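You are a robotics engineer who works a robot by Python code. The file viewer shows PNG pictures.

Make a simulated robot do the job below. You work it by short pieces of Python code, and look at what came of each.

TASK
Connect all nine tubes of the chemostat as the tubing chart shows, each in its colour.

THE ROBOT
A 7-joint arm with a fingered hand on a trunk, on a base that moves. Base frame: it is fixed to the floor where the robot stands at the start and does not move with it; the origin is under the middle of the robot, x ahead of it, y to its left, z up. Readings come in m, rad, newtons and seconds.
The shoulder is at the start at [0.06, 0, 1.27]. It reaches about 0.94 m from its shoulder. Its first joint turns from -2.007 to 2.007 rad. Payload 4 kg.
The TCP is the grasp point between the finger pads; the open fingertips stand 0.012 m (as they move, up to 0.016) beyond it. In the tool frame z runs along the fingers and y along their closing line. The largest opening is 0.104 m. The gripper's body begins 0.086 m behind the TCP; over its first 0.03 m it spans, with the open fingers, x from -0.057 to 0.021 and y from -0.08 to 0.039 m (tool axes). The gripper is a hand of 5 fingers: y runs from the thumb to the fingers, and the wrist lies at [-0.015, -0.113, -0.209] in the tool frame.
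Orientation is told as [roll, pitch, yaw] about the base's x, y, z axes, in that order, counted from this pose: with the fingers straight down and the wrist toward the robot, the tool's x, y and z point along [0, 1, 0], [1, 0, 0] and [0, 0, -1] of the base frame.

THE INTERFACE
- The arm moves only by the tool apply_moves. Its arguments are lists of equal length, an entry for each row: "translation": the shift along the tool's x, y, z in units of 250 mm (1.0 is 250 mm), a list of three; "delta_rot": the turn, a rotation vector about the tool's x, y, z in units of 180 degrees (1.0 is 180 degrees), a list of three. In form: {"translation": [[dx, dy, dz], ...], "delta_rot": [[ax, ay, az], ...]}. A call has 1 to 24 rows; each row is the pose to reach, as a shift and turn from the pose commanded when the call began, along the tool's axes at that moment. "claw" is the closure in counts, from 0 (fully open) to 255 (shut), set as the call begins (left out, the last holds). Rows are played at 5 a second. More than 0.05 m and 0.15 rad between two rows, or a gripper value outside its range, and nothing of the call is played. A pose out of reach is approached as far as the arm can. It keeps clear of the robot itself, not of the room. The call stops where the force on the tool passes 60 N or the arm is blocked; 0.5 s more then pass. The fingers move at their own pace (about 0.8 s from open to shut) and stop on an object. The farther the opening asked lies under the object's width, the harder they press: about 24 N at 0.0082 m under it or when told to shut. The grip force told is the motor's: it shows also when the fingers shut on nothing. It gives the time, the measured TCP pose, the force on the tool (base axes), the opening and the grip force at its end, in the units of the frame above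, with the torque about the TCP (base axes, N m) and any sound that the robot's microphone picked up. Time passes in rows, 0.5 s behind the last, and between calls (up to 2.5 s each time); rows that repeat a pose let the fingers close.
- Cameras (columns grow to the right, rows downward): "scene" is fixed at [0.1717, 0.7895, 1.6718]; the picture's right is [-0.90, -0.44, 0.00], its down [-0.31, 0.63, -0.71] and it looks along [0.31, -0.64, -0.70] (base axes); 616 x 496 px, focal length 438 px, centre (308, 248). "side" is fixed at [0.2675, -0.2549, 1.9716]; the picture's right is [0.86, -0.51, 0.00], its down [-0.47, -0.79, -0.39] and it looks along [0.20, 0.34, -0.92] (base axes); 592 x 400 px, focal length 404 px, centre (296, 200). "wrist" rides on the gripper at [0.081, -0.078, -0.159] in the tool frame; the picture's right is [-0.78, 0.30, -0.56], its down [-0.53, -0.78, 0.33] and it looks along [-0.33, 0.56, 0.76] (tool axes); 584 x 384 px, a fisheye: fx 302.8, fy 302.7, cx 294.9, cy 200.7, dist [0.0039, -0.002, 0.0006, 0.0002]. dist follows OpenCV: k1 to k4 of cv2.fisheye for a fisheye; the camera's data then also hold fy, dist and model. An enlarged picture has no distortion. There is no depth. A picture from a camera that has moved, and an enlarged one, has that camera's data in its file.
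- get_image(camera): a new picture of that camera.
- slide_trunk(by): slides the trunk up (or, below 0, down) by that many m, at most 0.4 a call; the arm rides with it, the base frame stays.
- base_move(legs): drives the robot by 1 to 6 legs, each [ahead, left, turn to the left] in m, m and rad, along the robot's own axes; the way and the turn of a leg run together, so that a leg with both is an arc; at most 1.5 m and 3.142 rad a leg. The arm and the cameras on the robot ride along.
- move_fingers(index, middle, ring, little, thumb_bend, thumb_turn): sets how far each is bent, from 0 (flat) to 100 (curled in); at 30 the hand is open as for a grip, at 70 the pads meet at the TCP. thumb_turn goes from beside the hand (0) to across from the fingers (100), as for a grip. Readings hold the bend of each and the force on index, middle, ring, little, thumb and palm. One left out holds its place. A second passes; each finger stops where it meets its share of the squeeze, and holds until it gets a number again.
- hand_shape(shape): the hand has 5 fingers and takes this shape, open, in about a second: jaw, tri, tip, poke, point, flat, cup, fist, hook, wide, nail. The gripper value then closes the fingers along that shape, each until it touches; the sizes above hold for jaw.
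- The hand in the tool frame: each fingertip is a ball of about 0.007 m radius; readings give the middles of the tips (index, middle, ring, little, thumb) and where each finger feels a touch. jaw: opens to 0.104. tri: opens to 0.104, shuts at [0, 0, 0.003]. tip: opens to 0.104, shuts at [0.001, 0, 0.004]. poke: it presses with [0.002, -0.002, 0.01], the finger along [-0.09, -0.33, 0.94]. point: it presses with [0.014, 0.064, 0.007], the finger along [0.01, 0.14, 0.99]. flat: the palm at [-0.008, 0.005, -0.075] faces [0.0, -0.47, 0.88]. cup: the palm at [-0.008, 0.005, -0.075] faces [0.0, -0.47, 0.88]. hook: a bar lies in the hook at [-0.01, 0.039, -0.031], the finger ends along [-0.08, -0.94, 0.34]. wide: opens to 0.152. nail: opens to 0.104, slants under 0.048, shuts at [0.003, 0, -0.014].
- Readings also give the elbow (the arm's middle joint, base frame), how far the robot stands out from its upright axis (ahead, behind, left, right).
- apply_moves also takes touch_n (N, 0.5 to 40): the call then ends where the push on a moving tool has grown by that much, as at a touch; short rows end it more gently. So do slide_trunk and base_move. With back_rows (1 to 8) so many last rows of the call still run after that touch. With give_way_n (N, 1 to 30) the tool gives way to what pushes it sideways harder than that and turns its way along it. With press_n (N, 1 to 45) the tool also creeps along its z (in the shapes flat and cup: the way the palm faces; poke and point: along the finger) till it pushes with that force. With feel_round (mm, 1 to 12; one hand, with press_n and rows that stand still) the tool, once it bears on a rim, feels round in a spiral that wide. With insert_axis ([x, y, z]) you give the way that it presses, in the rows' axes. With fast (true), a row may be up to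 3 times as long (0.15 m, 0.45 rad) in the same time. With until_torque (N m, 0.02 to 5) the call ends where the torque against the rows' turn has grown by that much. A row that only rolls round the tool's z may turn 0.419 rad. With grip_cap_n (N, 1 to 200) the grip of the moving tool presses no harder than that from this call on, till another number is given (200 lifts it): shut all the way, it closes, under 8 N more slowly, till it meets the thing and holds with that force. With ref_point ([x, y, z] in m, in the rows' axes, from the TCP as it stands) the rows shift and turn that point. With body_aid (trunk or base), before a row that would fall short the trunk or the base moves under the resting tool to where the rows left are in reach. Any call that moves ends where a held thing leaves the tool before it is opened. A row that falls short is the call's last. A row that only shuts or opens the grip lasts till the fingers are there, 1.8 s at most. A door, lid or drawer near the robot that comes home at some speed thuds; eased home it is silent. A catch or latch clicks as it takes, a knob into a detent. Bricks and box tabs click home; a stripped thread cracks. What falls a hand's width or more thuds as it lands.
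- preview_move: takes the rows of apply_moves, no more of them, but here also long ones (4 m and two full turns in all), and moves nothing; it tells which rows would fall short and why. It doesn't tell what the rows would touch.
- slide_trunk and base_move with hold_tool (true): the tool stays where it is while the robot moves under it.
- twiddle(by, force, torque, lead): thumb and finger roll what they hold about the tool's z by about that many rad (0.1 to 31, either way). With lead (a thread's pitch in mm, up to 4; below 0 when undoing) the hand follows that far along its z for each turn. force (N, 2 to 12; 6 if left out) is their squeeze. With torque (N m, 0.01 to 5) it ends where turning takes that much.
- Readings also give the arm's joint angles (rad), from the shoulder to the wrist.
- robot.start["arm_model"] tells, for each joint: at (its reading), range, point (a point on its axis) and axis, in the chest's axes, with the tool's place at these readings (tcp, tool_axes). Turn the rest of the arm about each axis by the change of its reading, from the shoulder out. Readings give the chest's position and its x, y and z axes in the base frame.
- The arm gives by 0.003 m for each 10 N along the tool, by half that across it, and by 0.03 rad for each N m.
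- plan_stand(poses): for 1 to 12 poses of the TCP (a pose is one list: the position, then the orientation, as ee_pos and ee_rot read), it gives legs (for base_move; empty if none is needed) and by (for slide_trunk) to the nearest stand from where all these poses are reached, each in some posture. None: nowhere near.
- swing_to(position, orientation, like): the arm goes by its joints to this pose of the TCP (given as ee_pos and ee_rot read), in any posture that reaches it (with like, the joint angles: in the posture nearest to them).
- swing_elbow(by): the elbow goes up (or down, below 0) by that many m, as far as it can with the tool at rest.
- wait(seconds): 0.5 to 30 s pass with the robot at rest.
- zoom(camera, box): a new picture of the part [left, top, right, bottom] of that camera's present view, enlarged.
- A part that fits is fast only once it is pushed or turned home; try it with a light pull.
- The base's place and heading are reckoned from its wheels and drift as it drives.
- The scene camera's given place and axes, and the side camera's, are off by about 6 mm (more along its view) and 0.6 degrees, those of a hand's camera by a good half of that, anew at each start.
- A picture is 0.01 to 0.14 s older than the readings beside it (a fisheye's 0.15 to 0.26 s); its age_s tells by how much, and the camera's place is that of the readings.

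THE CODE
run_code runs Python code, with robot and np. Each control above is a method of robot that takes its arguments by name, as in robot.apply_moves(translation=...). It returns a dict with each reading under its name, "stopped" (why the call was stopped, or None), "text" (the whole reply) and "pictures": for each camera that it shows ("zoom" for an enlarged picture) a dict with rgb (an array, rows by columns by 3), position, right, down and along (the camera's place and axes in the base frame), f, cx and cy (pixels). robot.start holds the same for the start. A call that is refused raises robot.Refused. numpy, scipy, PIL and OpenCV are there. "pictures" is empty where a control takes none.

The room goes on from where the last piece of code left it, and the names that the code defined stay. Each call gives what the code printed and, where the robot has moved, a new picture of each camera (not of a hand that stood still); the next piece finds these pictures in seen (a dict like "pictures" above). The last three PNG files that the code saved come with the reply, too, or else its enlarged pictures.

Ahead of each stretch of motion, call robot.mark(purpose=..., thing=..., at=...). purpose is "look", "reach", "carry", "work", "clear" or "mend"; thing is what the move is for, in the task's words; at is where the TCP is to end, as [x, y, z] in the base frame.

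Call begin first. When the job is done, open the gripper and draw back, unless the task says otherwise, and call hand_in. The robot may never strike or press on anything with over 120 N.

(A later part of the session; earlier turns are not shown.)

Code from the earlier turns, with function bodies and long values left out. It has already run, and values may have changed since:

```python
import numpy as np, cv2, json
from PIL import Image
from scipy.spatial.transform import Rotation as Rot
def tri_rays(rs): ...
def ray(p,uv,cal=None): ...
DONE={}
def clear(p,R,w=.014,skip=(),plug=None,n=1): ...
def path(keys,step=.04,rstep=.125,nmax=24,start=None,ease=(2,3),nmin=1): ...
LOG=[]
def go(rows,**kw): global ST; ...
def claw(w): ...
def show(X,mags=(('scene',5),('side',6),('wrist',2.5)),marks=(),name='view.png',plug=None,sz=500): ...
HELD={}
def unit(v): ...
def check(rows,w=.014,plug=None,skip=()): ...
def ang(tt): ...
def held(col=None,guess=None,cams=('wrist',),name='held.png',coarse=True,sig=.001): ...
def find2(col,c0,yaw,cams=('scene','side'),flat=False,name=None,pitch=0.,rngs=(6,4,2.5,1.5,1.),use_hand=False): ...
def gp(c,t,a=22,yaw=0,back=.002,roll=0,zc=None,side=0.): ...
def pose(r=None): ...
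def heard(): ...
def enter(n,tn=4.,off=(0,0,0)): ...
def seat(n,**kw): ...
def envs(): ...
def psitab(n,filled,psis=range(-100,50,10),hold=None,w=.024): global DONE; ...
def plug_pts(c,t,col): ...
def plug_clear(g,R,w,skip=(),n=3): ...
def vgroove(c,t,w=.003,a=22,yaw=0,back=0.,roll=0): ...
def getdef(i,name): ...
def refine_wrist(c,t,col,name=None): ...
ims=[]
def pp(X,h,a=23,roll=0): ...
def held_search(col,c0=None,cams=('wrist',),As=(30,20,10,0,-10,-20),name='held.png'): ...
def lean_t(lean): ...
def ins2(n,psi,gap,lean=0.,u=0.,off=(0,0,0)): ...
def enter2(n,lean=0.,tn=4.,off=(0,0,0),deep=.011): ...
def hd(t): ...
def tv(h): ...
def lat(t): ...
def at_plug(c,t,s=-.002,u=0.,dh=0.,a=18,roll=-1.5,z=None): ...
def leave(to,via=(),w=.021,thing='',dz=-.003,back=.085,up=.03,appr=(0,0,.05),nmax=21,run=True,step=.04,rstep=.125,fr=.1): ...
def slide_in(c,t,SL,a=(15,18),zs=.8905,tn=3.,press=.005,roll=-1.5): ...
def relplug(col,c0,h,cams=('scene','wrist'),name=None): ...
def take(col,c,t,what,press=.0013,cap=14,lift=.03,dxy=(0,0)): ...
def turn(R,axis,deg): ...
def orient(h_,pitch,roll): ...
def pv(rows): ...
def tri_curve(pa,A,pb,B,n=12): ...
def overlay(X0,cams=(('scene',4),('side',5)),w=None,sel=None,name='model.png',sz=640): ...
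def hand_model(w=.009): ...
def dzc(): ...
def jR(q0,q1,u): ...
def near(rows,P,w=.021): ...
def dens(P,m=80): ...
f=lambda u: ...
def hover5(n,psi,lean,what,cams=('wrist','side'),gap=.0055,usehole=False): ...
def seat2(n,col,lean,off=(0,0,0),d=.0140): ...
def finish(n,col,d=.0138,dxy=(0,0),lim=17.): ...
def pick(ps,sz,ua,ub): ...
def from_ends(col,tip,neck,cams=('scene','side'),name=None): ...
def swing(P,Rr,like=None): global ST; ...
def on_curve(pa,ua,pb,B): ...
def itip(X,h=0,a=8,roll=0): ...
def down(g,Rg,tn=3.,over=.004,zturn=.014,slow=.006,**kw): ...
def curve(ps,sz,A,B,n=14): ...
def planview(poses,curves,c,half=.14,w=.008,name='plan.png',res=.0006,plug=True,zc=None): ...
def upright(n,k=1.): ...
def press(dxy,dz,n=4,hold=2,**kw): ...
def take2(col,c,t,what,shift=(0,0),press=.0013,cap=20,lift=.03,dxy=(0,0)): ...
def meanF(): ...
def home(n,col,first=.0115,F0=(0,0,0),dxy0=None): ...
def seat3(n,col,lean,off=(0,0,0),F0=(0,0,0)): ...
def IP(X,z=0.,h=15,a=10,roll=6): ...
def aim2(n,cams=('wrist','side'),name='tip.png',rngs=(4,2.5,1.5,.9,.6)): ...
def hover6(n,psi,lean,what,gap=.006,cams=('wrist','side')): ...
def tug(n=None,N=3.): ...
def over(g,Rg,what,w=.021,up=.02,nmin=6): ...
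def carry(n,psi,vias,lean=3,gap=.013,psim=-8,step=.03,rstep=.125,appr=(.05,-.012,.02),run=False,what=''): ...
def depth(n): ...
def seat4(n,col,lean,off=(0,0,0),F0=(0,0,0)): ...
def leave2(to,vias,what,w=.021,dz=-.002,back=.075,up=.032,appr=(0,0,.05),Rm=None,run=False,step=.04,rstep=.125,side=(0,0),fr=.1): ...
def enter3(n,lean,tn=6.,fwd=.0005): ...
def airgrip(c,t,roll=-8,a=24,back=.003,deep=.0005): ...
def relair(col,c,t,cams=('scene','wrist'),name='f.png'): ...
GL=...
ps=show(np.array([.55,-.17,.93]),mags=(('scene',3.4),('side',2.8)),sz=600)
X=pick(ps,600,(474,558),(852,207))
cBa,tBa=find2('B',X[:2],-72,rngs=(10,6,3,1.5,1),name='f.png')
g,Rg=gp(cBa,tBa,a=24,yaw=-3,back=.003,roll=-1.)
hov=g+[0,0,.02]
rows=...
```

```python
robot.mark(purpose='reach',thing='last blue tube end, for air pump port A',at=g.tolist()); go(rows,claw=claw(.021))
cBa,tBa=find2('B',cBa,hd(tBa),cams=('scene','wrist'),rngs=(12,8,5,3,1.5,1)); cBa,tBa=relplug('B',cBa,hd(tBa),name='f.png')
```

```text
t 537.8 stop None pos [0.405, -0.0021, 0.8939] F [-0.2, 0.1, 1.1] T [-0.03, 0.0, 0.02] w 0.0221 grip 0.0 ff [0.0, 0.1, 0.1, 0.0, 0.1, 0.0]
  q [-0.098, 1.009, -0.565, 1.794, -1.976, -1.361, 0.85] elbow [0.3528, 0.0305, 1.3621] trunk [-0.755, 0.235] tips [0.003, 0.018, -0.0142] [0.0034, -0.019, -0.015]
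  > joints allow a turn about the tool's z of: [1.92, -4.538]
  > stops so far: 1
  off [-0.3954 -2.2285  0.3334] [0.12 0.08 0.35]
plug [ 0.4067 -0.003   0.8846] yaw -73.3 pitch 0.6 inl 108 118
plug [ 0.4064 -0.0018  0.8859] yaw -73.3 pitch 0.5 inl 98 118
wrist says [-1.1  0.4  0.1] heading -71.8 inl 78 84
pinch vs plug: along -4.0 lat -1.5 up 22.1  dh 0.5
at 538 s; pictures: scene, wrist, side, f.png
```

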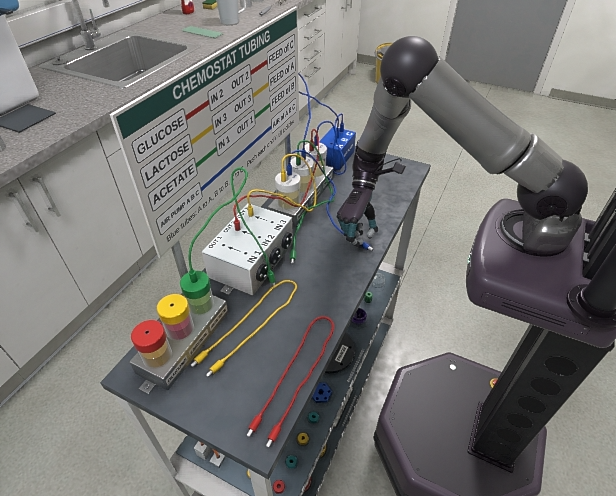

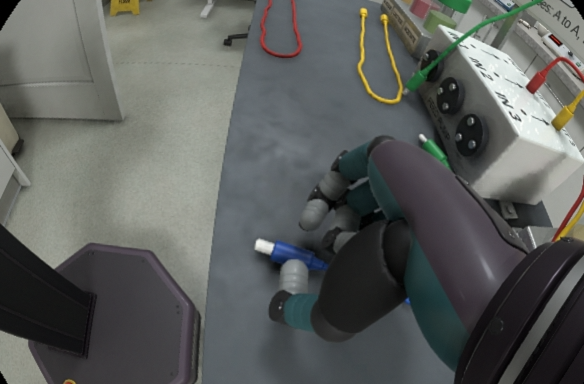

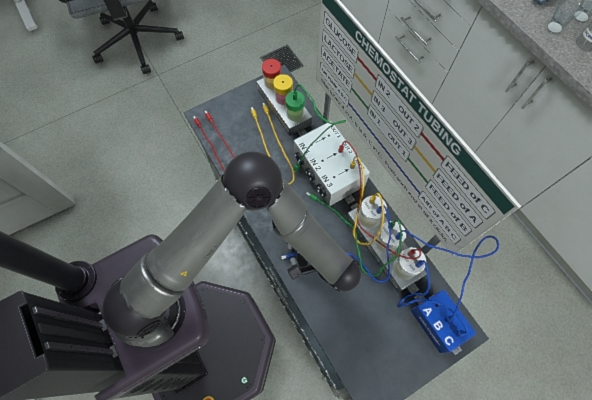

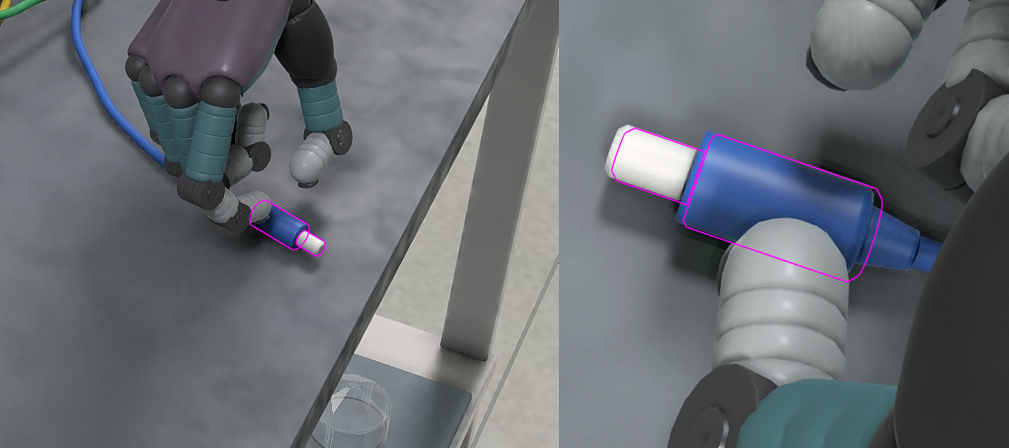

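```python
import inspect
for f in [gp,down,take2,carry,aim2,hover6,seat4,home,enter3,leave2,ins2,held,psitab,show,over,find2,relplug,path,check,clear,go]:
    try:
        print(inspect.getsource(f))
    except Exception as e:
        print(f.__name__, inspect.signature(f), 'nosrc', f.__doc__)
print(cBa,tBa,DONE,HELD)
```

```text
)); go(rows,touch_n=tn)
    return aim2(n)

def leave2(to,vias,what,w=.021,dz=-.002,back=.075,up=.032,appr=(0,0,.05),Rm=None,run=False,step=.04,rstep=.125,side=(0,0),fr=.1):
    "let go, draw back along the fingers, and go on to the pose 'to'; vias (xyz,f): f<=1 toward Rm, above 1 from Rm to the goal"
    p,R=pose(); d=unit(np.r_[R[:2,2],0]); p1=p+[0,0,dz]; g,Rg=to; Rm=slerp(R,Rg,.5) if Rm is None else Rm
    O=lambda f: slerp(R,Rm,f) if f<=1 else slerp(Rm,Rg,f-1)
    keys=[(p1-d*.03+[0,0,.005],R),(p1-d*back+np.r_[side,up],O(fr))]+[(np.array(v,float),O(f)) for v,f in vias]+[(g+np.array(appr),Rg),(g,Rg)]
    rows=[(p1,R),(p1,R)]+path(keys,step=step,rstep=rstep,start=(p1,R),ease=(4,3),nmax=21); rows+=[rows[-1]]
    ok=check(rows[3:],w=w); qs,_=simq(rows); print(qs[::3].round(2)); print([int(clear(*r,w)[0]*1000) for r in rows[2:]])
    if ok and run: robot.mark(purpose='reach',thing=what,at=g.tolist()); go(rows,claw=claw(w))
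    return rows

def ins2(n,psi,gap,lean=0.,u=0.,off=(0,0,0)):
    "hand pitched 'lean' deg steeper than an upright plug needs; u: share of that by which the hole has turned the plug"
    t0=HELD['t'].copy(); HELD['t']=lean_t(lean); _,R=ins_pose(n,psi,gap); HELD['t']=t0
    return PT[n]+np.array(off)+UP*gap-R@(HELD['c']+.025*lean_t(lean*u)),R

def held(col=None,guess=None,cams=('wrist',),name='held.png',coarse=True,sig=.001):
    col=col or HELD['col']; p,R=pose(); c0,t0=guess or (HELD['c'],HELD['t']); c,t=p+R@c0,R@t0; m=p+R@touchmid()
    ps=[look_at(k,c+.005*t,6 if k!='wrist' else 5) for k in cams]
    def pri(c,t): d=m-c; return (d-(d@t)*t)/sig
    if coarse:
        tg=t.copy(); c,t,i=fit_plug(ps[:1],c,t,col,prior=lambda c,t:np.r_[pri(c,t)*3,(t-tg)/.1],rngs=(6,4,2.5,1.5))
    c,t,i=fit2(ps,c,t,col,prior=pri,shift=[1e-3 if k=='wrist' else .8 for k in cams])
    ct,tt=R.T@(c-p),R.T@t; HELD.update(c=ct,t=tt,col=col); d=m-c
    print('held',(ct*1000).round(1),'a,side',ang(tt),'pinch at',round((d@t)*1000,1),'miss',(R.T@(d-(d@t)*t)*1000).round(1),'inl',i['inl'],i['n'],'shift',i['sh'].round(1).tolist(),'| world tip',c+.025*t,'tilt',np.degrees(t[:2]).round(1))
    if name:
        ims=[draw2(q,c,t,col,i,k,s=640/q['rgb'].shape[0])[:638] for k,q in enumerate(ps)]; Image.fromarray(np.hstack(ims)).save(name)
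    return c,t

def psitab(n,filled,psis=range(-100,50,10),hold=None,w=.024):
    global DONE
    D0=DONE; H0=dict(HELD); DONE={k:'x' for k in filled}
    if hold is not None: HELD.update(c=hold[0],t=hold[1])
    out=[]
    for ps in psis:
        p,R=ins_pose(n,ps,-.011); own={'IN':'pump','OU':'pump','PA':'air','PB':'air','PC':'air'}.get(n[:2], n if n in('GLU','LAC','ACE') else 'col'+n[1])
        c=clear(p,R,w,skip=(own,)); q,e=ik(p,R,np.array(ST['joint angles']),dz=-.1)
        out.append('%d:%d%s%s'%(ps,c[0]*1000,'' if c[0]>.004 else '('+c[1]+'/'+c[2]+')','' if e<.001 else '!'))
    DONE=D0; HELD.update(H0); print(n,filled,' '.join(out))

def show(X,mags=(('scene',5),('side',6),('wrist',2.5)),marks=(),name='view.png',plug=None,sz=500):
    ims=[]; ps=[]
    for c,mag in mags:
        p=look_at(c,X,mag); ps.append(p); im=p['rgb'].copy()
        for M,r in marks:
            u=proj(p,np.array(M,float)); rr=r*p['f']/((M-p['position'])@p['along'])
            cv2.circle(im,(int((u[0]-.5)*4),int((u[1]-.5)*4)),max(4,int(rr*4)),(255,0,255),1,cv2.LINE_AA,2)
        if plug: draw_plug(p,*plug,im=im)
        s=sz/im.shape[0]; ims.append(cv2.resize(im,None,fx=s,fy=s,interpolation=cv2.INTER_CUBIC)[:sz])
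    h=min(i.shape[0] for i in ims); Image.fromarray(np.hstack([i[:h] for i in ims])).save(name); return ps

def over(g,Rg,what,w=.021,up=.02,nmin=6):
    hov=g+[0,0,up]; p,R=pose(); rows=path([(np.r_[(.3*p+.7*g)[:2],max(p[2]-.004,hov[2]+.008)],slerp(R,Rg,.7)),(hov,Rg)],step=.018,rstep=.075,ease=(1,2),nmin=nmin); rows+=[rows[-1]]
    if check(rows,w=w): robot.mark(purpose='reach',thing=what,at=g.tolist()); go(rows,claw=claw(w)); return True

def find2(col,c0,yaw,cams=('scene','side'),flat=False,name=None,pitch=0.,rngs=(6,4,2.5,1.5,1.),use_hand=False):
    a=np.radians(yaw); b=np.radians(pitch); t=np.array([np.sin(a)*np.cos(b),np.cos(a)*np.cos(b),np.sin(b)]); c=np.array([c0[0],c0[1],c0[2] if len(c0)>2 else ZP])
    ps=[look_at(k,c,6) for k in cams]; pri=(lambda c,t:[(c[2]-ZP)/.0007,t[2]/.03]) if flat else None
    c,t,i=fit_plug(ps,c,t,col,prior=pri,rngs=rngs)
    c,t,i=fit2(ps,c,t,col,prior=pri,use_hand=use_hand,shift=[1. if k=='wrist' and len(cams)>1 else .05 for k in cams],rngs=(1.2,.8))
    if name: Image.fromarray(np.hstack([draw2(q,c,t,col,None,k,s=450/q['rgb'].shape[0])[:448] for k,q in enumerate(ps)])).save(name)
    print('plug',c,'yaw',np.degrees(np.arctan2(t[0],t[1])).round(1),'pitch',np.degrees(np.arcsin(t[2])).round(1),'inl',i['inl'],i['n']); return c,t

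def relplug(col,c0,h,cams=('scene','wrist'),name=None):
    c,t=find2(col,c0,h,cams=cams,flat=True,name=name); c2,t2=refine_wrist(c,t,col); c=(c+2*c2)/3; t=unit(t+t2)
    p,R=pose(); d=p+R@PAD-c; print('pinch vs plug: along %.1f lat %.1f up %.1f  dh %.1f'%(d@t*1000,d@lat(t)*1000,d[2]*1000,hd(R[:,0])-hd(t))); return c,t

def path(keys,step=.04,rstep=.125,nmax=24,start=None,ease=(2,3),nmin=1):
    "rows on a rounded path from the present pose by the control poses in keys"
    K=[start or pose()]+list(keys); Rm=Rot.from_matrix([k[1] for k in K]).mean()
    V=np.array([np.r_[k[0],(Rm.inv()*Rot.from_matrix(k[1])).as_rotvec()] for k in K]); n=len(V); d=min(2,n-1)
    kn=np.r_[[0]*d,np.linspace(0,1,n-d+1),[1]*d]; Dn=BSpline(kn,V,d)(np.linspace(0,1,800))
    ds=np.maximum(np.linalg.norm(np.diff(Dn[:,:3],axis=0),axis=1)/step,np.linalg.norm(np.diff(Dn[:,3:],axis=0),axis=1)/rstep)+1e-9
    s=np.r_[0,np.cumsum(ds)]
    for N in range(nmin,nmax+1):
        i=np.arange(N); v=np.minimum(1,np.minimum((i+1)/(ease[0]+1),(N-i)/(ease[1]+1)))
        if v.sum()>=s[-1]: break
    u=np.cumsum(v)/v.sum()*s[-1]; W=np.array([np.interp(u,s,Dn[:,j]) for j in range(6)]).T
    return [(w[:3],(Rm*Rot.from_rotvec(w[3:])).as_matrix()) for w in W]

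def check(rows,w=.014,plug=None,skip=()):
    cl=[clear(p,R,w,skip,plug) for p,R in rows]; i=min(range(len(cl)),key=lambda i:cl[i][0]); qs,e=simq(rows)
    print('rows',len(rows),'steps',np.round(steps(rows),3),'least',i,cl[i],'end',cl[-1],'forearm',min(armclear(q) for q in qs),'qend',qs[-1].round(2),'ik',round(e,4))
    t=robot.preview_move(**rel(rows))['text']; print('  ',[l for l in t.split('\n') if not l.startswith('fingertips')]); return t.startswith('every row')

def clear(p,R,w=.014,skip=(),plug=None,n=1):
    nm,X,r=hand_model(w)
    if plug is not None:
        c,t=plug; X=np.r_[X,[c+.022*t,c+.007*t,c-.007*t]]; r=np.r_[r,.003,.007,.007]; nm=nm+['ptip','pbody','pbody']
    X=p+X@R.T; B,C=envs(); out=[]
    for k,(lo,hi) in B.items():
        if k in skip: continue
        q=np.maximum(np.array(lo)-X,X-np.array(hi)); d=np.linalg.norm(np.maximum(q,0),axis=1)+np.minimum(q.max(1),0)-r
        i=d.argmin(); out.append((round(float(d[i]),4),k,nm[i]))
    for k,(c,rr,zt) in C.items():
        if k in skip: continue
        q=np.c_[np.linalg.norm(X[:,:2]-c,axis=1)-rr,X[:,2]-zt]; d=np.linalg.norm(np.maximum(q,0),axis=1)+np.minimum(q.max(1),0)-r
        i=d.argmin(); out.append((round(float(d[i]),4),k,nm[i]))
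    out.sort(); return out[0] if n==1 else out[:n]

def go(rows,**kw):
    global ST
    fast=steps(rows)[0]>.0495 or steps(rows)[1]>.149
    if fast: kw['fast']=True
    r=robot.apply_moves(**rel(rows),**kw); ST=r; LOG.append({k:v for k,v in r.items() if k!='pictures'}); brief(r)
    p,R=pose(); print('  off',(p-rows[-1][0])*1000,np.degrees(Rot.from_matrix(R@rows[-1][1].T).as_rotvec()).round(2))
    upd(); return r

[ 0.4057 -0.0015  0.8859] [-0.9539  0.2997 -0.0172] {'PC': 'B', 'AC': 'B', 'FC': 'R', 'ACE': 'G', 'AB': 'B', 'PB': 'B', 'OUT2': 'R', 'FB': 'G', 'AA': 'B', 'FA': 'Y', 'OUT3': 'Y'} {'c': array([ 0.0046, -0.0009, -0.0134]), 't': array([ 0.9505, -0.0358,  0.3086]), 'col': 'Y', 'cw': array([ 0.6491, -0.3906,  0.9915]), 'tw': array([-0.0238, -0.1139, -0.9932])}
at 538 s; pictures: none, as the robot has not moved
```

```python
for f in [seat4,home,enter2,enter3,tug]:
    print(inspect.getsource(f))
ps=show(np.array([0.405,-0.001,0.888]),mags=(('scene',4),('side',4),('wrist',2.5)),sz=480)
ims=[robot.get_image(camera=c)['pictures'][c]['rgb'] for c in ('scene','side')]
Image.fromarray(cv2.resize(ims[0],None,fx=1.8,fy=1.8,interpolation=cv2.INTER_CUBIC)).save('a.png')
Image.fromarray(cv2.resize(ims[1],None,fx=1.9,fy=1.9,interpolation=cv2.INTER_CUBIC)).save('b.png')
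```

```text
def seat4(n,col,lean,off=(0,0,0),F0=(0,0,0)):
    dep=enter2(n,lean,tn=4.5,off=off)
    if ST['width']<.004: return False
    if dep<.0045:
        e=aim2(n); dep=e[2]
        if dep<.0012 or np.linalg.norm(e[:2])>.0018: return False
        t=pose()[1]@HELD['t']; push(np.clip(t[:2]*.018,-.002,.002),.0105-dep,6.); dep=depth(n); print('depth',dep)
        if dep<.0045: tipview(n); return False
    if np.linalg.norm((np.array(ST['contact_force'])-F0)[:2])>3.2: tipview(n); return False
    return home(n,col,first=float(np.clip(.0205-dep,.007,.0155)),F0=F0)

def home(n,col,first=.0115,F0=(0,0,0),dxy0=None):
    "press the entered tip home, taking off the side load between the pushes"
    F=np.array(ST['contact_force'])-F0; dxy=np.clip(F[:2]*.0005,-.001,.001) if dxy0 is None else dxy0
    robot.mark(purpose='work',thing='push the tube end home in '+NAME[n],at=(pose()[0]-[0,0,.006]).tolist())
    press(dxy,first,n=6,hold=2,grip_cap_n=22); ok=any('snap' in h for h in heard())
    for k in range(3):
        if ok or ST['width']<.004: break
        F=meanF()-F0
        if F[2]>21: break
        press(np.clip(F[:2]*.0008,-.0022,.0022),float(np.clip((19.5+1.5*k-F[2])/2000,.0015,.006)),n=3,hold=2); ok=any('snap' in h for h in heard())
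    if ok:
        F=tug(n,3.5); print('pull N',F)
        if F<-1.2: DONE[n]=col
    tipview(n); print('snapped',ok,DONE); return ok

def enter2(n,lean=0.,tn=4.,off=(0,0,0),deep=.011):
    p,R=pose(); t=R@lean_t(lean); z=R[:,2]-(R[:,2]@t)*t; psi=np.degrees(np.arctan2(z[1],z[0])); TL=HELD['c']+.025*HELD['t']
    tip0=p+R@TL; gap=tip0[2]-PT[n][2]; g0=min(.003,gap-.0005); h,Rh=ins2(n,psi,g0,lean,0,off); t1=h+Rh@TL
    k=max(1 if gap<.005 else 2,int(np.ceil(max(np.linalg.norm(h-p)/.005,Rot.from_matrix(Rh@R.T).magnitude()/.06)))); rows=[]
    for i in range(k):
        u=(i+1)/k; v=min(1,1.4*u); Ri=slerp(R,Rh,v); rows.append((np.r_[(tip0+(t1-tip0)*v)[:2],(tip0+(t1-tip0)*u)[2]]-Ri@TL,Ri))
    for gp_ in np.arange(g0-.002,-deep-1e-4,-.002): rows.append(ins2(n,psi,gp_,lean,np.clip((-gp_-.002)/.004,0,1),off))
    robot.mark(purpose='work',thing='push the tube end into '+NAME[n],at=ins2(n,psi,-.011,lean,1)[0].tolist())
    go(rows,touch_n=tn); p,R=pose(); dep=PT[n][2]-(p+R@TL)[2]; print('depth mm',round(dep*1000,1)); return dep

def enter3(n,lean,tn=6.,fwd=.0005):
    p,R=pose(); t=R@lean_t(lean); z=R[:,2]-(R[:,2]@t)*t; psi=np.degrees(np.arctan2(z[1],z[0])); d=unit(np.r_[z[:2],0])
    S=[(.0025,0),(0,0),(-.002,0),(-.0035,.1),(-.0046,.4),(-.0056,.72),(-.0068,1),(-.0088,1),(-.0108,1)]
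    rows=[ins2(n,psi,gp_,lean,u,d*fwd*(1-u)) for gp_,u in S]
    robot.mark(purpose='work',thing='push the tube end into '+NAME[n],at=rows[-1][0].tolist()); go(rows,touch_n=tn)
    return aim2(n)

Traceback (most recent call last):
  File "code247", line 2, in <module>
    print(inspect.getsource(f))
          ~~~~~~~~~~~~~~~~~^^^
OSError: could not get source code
at 538 s; pictures: none, as the robot has not moved
```

```python
ps=show(np.array([0.405,-0.001,0.888]),mags=(('scene',4),('side',4),('wrist',2.5)),sz=480)
def full():
    ims=[robot.get_image(camera=c)['pictures'][c]['rgb'] for c in ('scene','side')]
    Image.fromarray(cv2.resize(ims[0],None,fx=1.7,fy=1.7,interpolation=cv2.INTER_CUBIC)).save('a.png')
    Image.fromarray(cv2.resize(ims[1],None,fx=1.8,fy=1.8,interpolation=cv2.INTER_CUBIC)).save('b.png')
full()
```

```text
at 538 s; pictures: view.png, a.png, b.png
```

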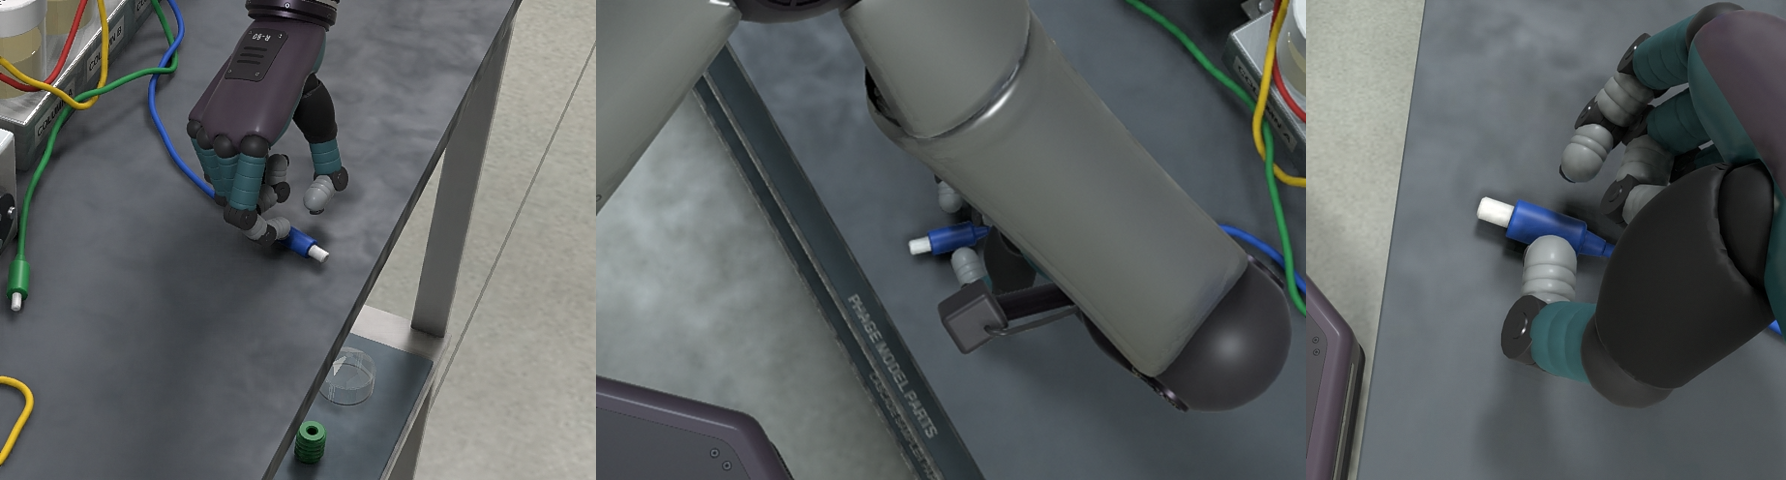

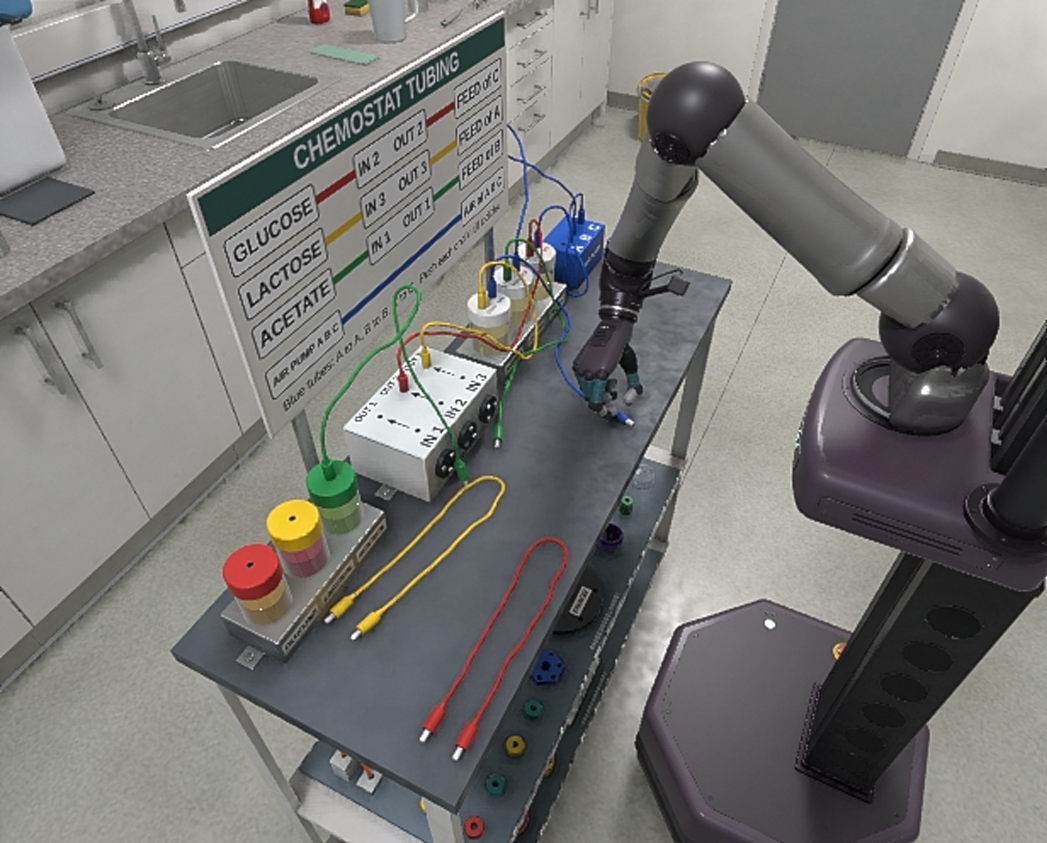

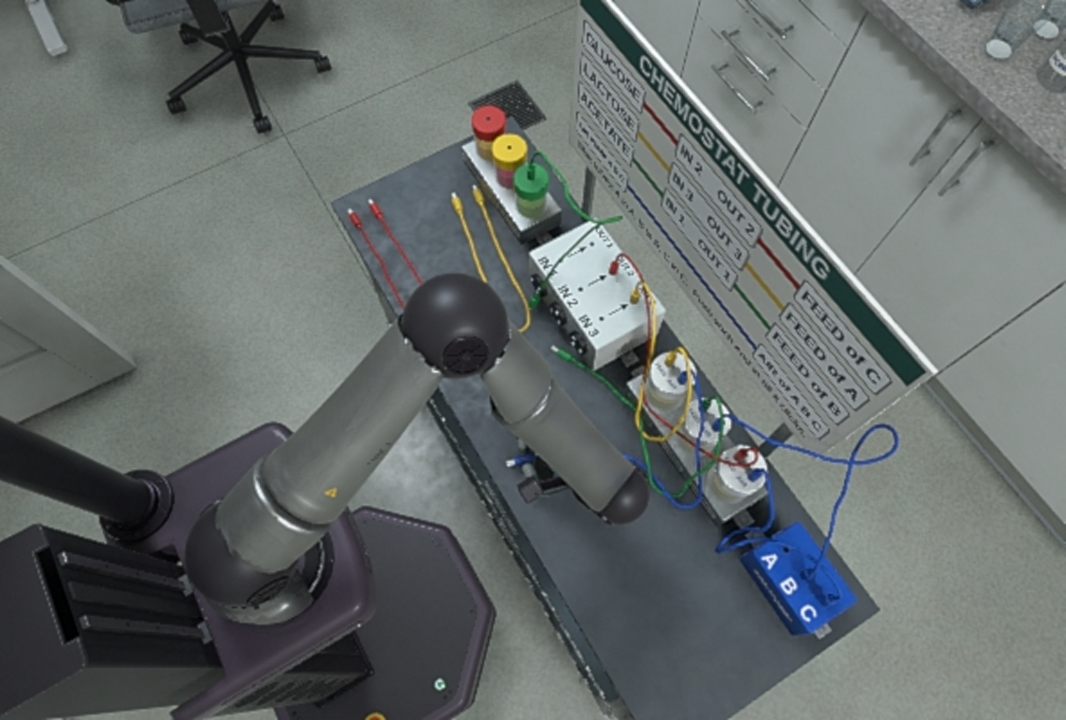

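```python
c,t=relplug('B',(0.4053,-0.001),-73.5,cams=('scene','side','wrist'),name='f.png')
print(c,t,hd(t))
c[2]=.8877; t[2]=0; t=unit(t)
g,Rg=gp(c,t,a=24,yaw=-2,back=.003,roll=-1)
p,R=pose(); print(g,p,np.degrees(Rot.from_matrix(Rg@R.T).as_rotvec()))
print(clear(g,Rg,.021,n=3))
cBa,tBa=c,t
```

```text
plug [ 0.4059 -0.0002  0.8875] yaw -72.9 pitch -0.2 inl 134 188
wrist says [-0.7 -1.7 -0.4] heading -71.0 inl 75 81
pinch vs plug: along -4.7 lat -1.6 up 20.7  dh -0.1
[ 0.4054 -0.0013  0.8873] [-0.9503  0.3092 -0.0373] -71.97699951205362
[0.4048 0.     0.8737] [ 0.405  -0.0017  0.894 ] [-0.1822 -0.2182 -1.5944]
[(-0.0003, 'table', 'ttip'), (0.107, 'rackC', 'lMCP'), (0.1105, 'pump', 'lMCP')]
at 538 s; pictures: f.png
```

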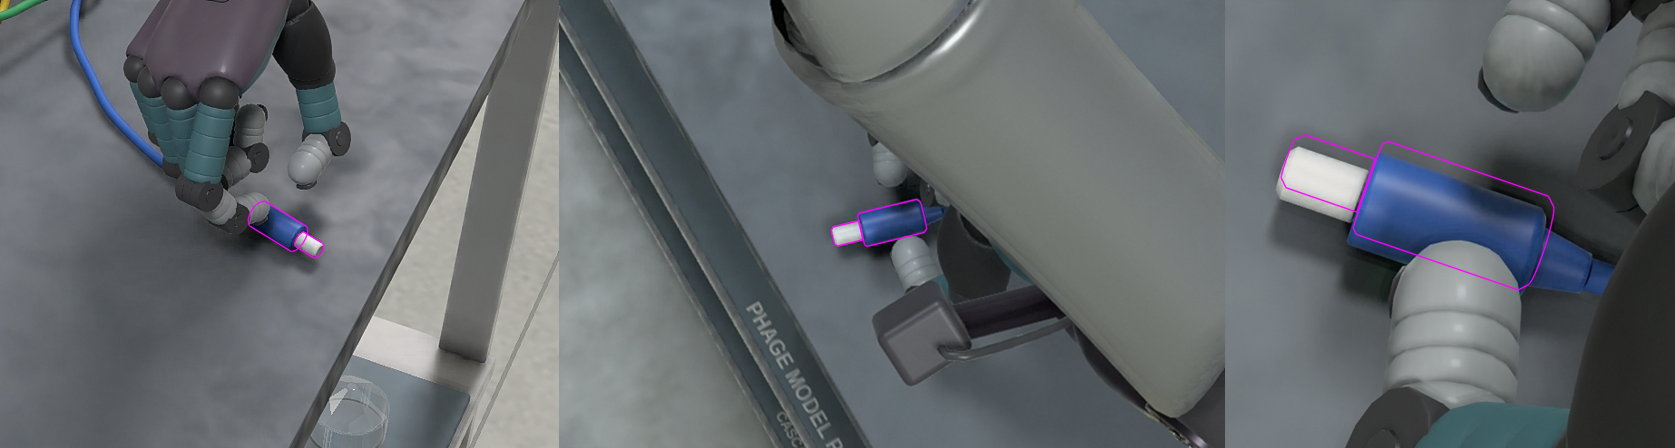

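```python
robot.mark(purpose='reach',thing='free end of the blue tube from AIR A',at=g.tolist())
down(g,Rg)
ps=show(cBa,mags=(('scene',6),('side',6),('wrist',3)),sz=450)
print(pose()[0]-g)
```

```text
t 540.3 stop stopped in row 9: the force on the tool changed by as much as was asked; the commanded pose now lies on the row's line, as far along as the tool got pos [0.4053, 0.001, 0.8748] F [-0.8, -0.3, 1.7] T [-0.03, -0.01, 0.0] w 0.0216 grip 0.0 ff [0.0, 0.1, 0.1, 0.0, 1.1, 0.0]
  q [-0.089, 1.047, -0.546, 1.798, -1.927, -1.321, 0.822] elbow [0.3629, 0.0268, 1.351] trunk [-0.756, 0.234] tips [0.003, 0.018, -0.0142] [0.004, -0.0183, -0.0143]
  > touch: [-, -, -, -, [-0.0021, -0.0212, -0.0079]]
  > joints allow a turn about the tool's z of: [1.571, -4.538]
  > stops so far: 1
  > stopped in row 9: the force on the tool changed by as much as was asked; the commanded pose now lies on the row's line, as far along as the tool got
  off [0.1502 0.5949 5.052 ] [-0.32 -0.41 -0.09]
[0.0008 0.0006 0.0012]
at 540 s; pictures: scene, wrist, side, view.png
```

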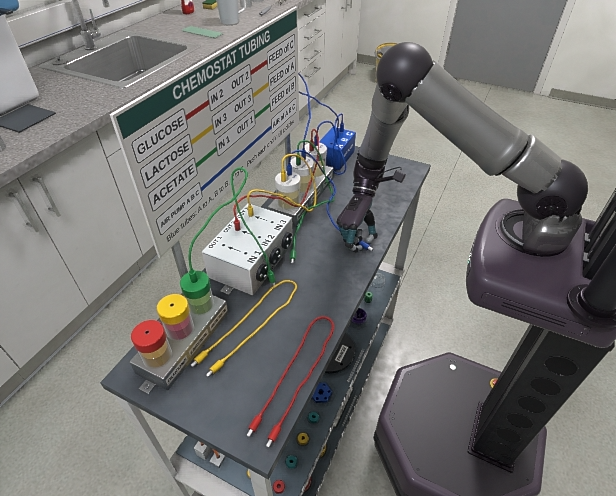

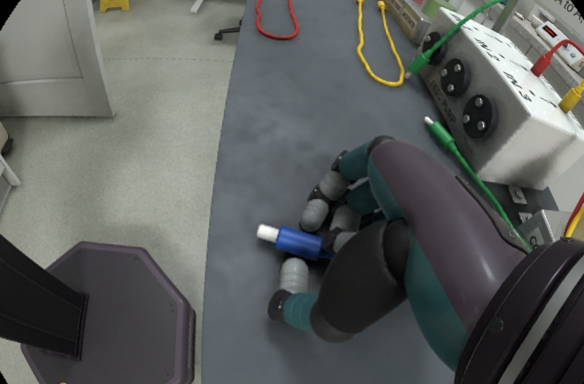

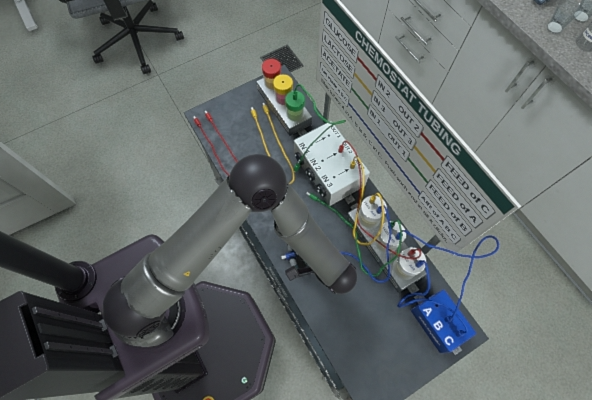

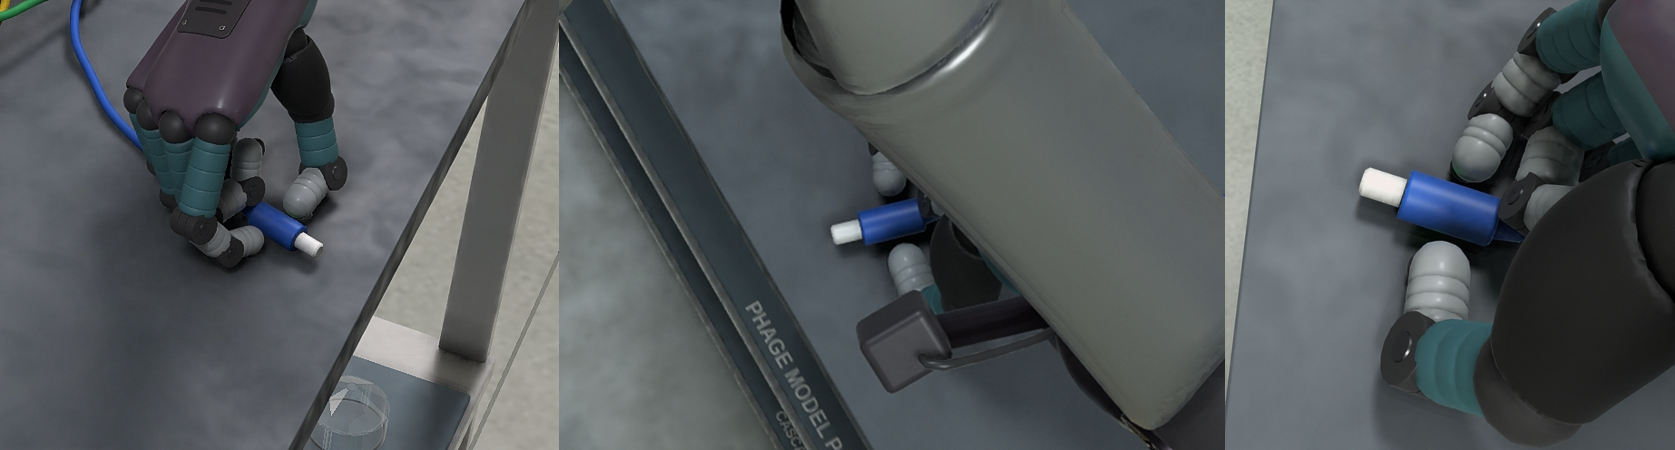

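```python
take2('B',cBa,tBa,'free end of the blue tube from AIR A',press=.0018,cap=20,lift=.03,dxy=(0.003,-0.008))
```

```text
t 542.0 stop None pos [0.4055, 0.0003, 0.8737] F [1.1, 0.5, 2.0] T [-0.02, -0.01, -0.05] w 0.0088 grip 14.6 ff [10.7, 0.1, 0.0, 0.0, 10.7, 0.0]
  q [-0.087, 1.051, -0.545, 1.796, -1.925, -1.321, 0.822] elbow [0.3582, 0.0269, 1.3488] trunk [-0.756, 0.234] tips [0.0035, 0.0095, -0.0142] [0.0023, -0.0126, -0.0163]
  > mean force: [0.4, -0.12, 2.08]
  > touch: [[0.0033, 0.0055, -0.0127], -, -, -, [0.004, -0.007, -0.0152]]
  > joints allow a turn about the tool's z of: [1.571, -4.538]
  > stops so far: 1
  off [-0.5376 -0.5458  0.489 ] [ 0.04 -0.01 -0.07]
t 543.6 stop None pos [0.4087, -0.0069, 0.9017] F [-0.5, -0.2, 0.3] T [0.01, 0.01, -0.01] w 0.0078 grip 9.0 ff [7.5, 0.1, 0.0, 0.0, 6.8, 0.0]
  q [-0.091, 0.986, -0.579, 1.805, -1.972, -1.361, 0.857] elbow [0.3542, 0.0223, 1.369] trunk [-0.756, 0.234] tips [0.0033, 0.0102, -0.0135] [0.0025, -0.0122, -0.0162]
  > touch: [[0.0031, 0.0056, -0.0107], -, -, -, [0.0024, -0.0068, -0.0123]]
  > joints allow a turn about the tool's z of: [1.92, -4.538]
  > stops so far: 1
  off [-1.0027  0.8065 -1.356 ] [-0.03 -0.01  0.07]
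held [ 4.4 -0.8 -9.6] a,side (np.float64(20.7), np.float64(-2.2)) pinch at -2.2 miss [ 0.9  0.1 -2.3] inl 65 68 shift [[-0.0, 0.0]] | world tip [ 0.3839 -0.0004  0.9135] tilt [-54.5  17.5]
at 544 s; pictures: scene, wrist, side, held.png
```

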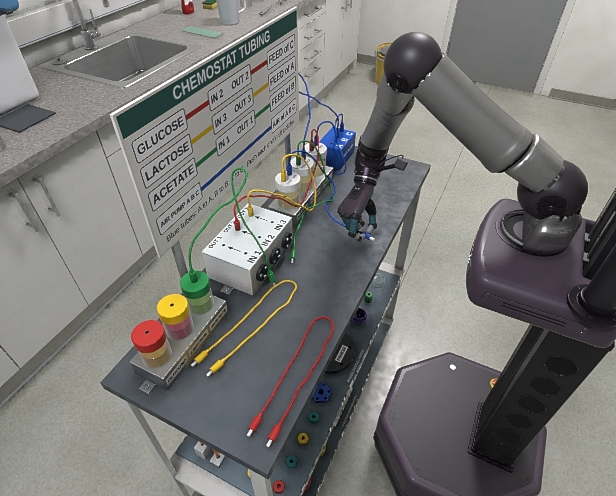

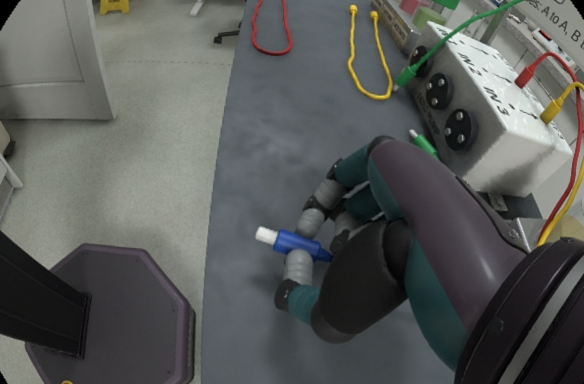

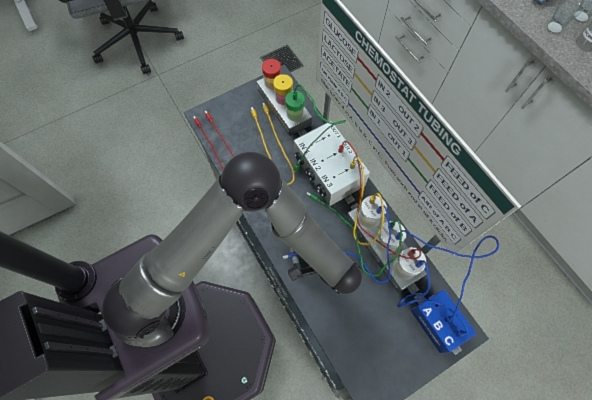

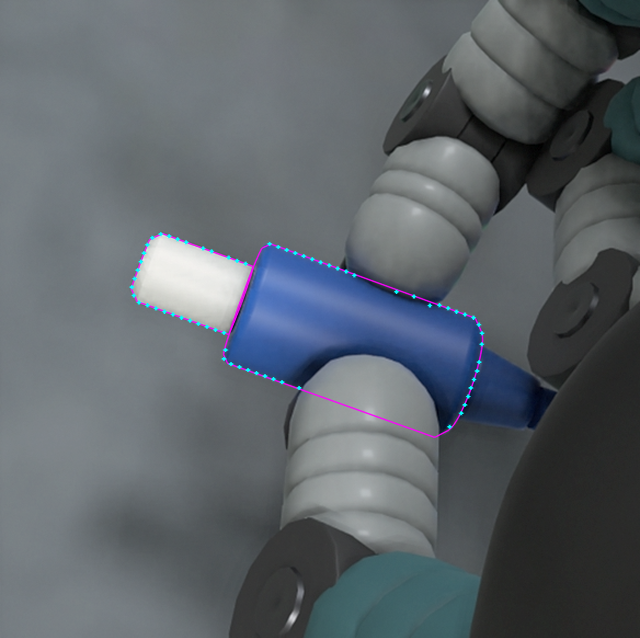

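```python
print(list(LOG[-1].keys()))
for i,r in enumerate(LOG):
    if r['width']<.016 and r['width']>.004 and r.get('grip_force',0)>1:
        tc=r.get('touch')
        s=[np.round(np.array(x)*1000,1).tolist() if x is not None else None for x in (tc[0],tc[-1])] if tc else None
        print(i,round(r['time'],0),np.round(r['ee_pos'],3),'w',round(r['width']*1000,1),'g',round(r['grip_force'],1),s,'Fz',round(r['contact_force'][2],1))
```

```text
['stopped', 'text', 'time', 'ee_pos', 'ee_rot', 'contact_force', 'torque', 'width', 'grasp_force', 'shape', 'bend', 'finger forces', 'fingertips', 'touch', 'joint angles', 'elbow', "joints allow a turn about the tool's z of", 'trunk travel left (down, up)', 'robot x, y, heading', 'stands out', 'chest position', 'chest axes', 'stops so far']
at 544 s; pictures: none, as the robot has not moved
```

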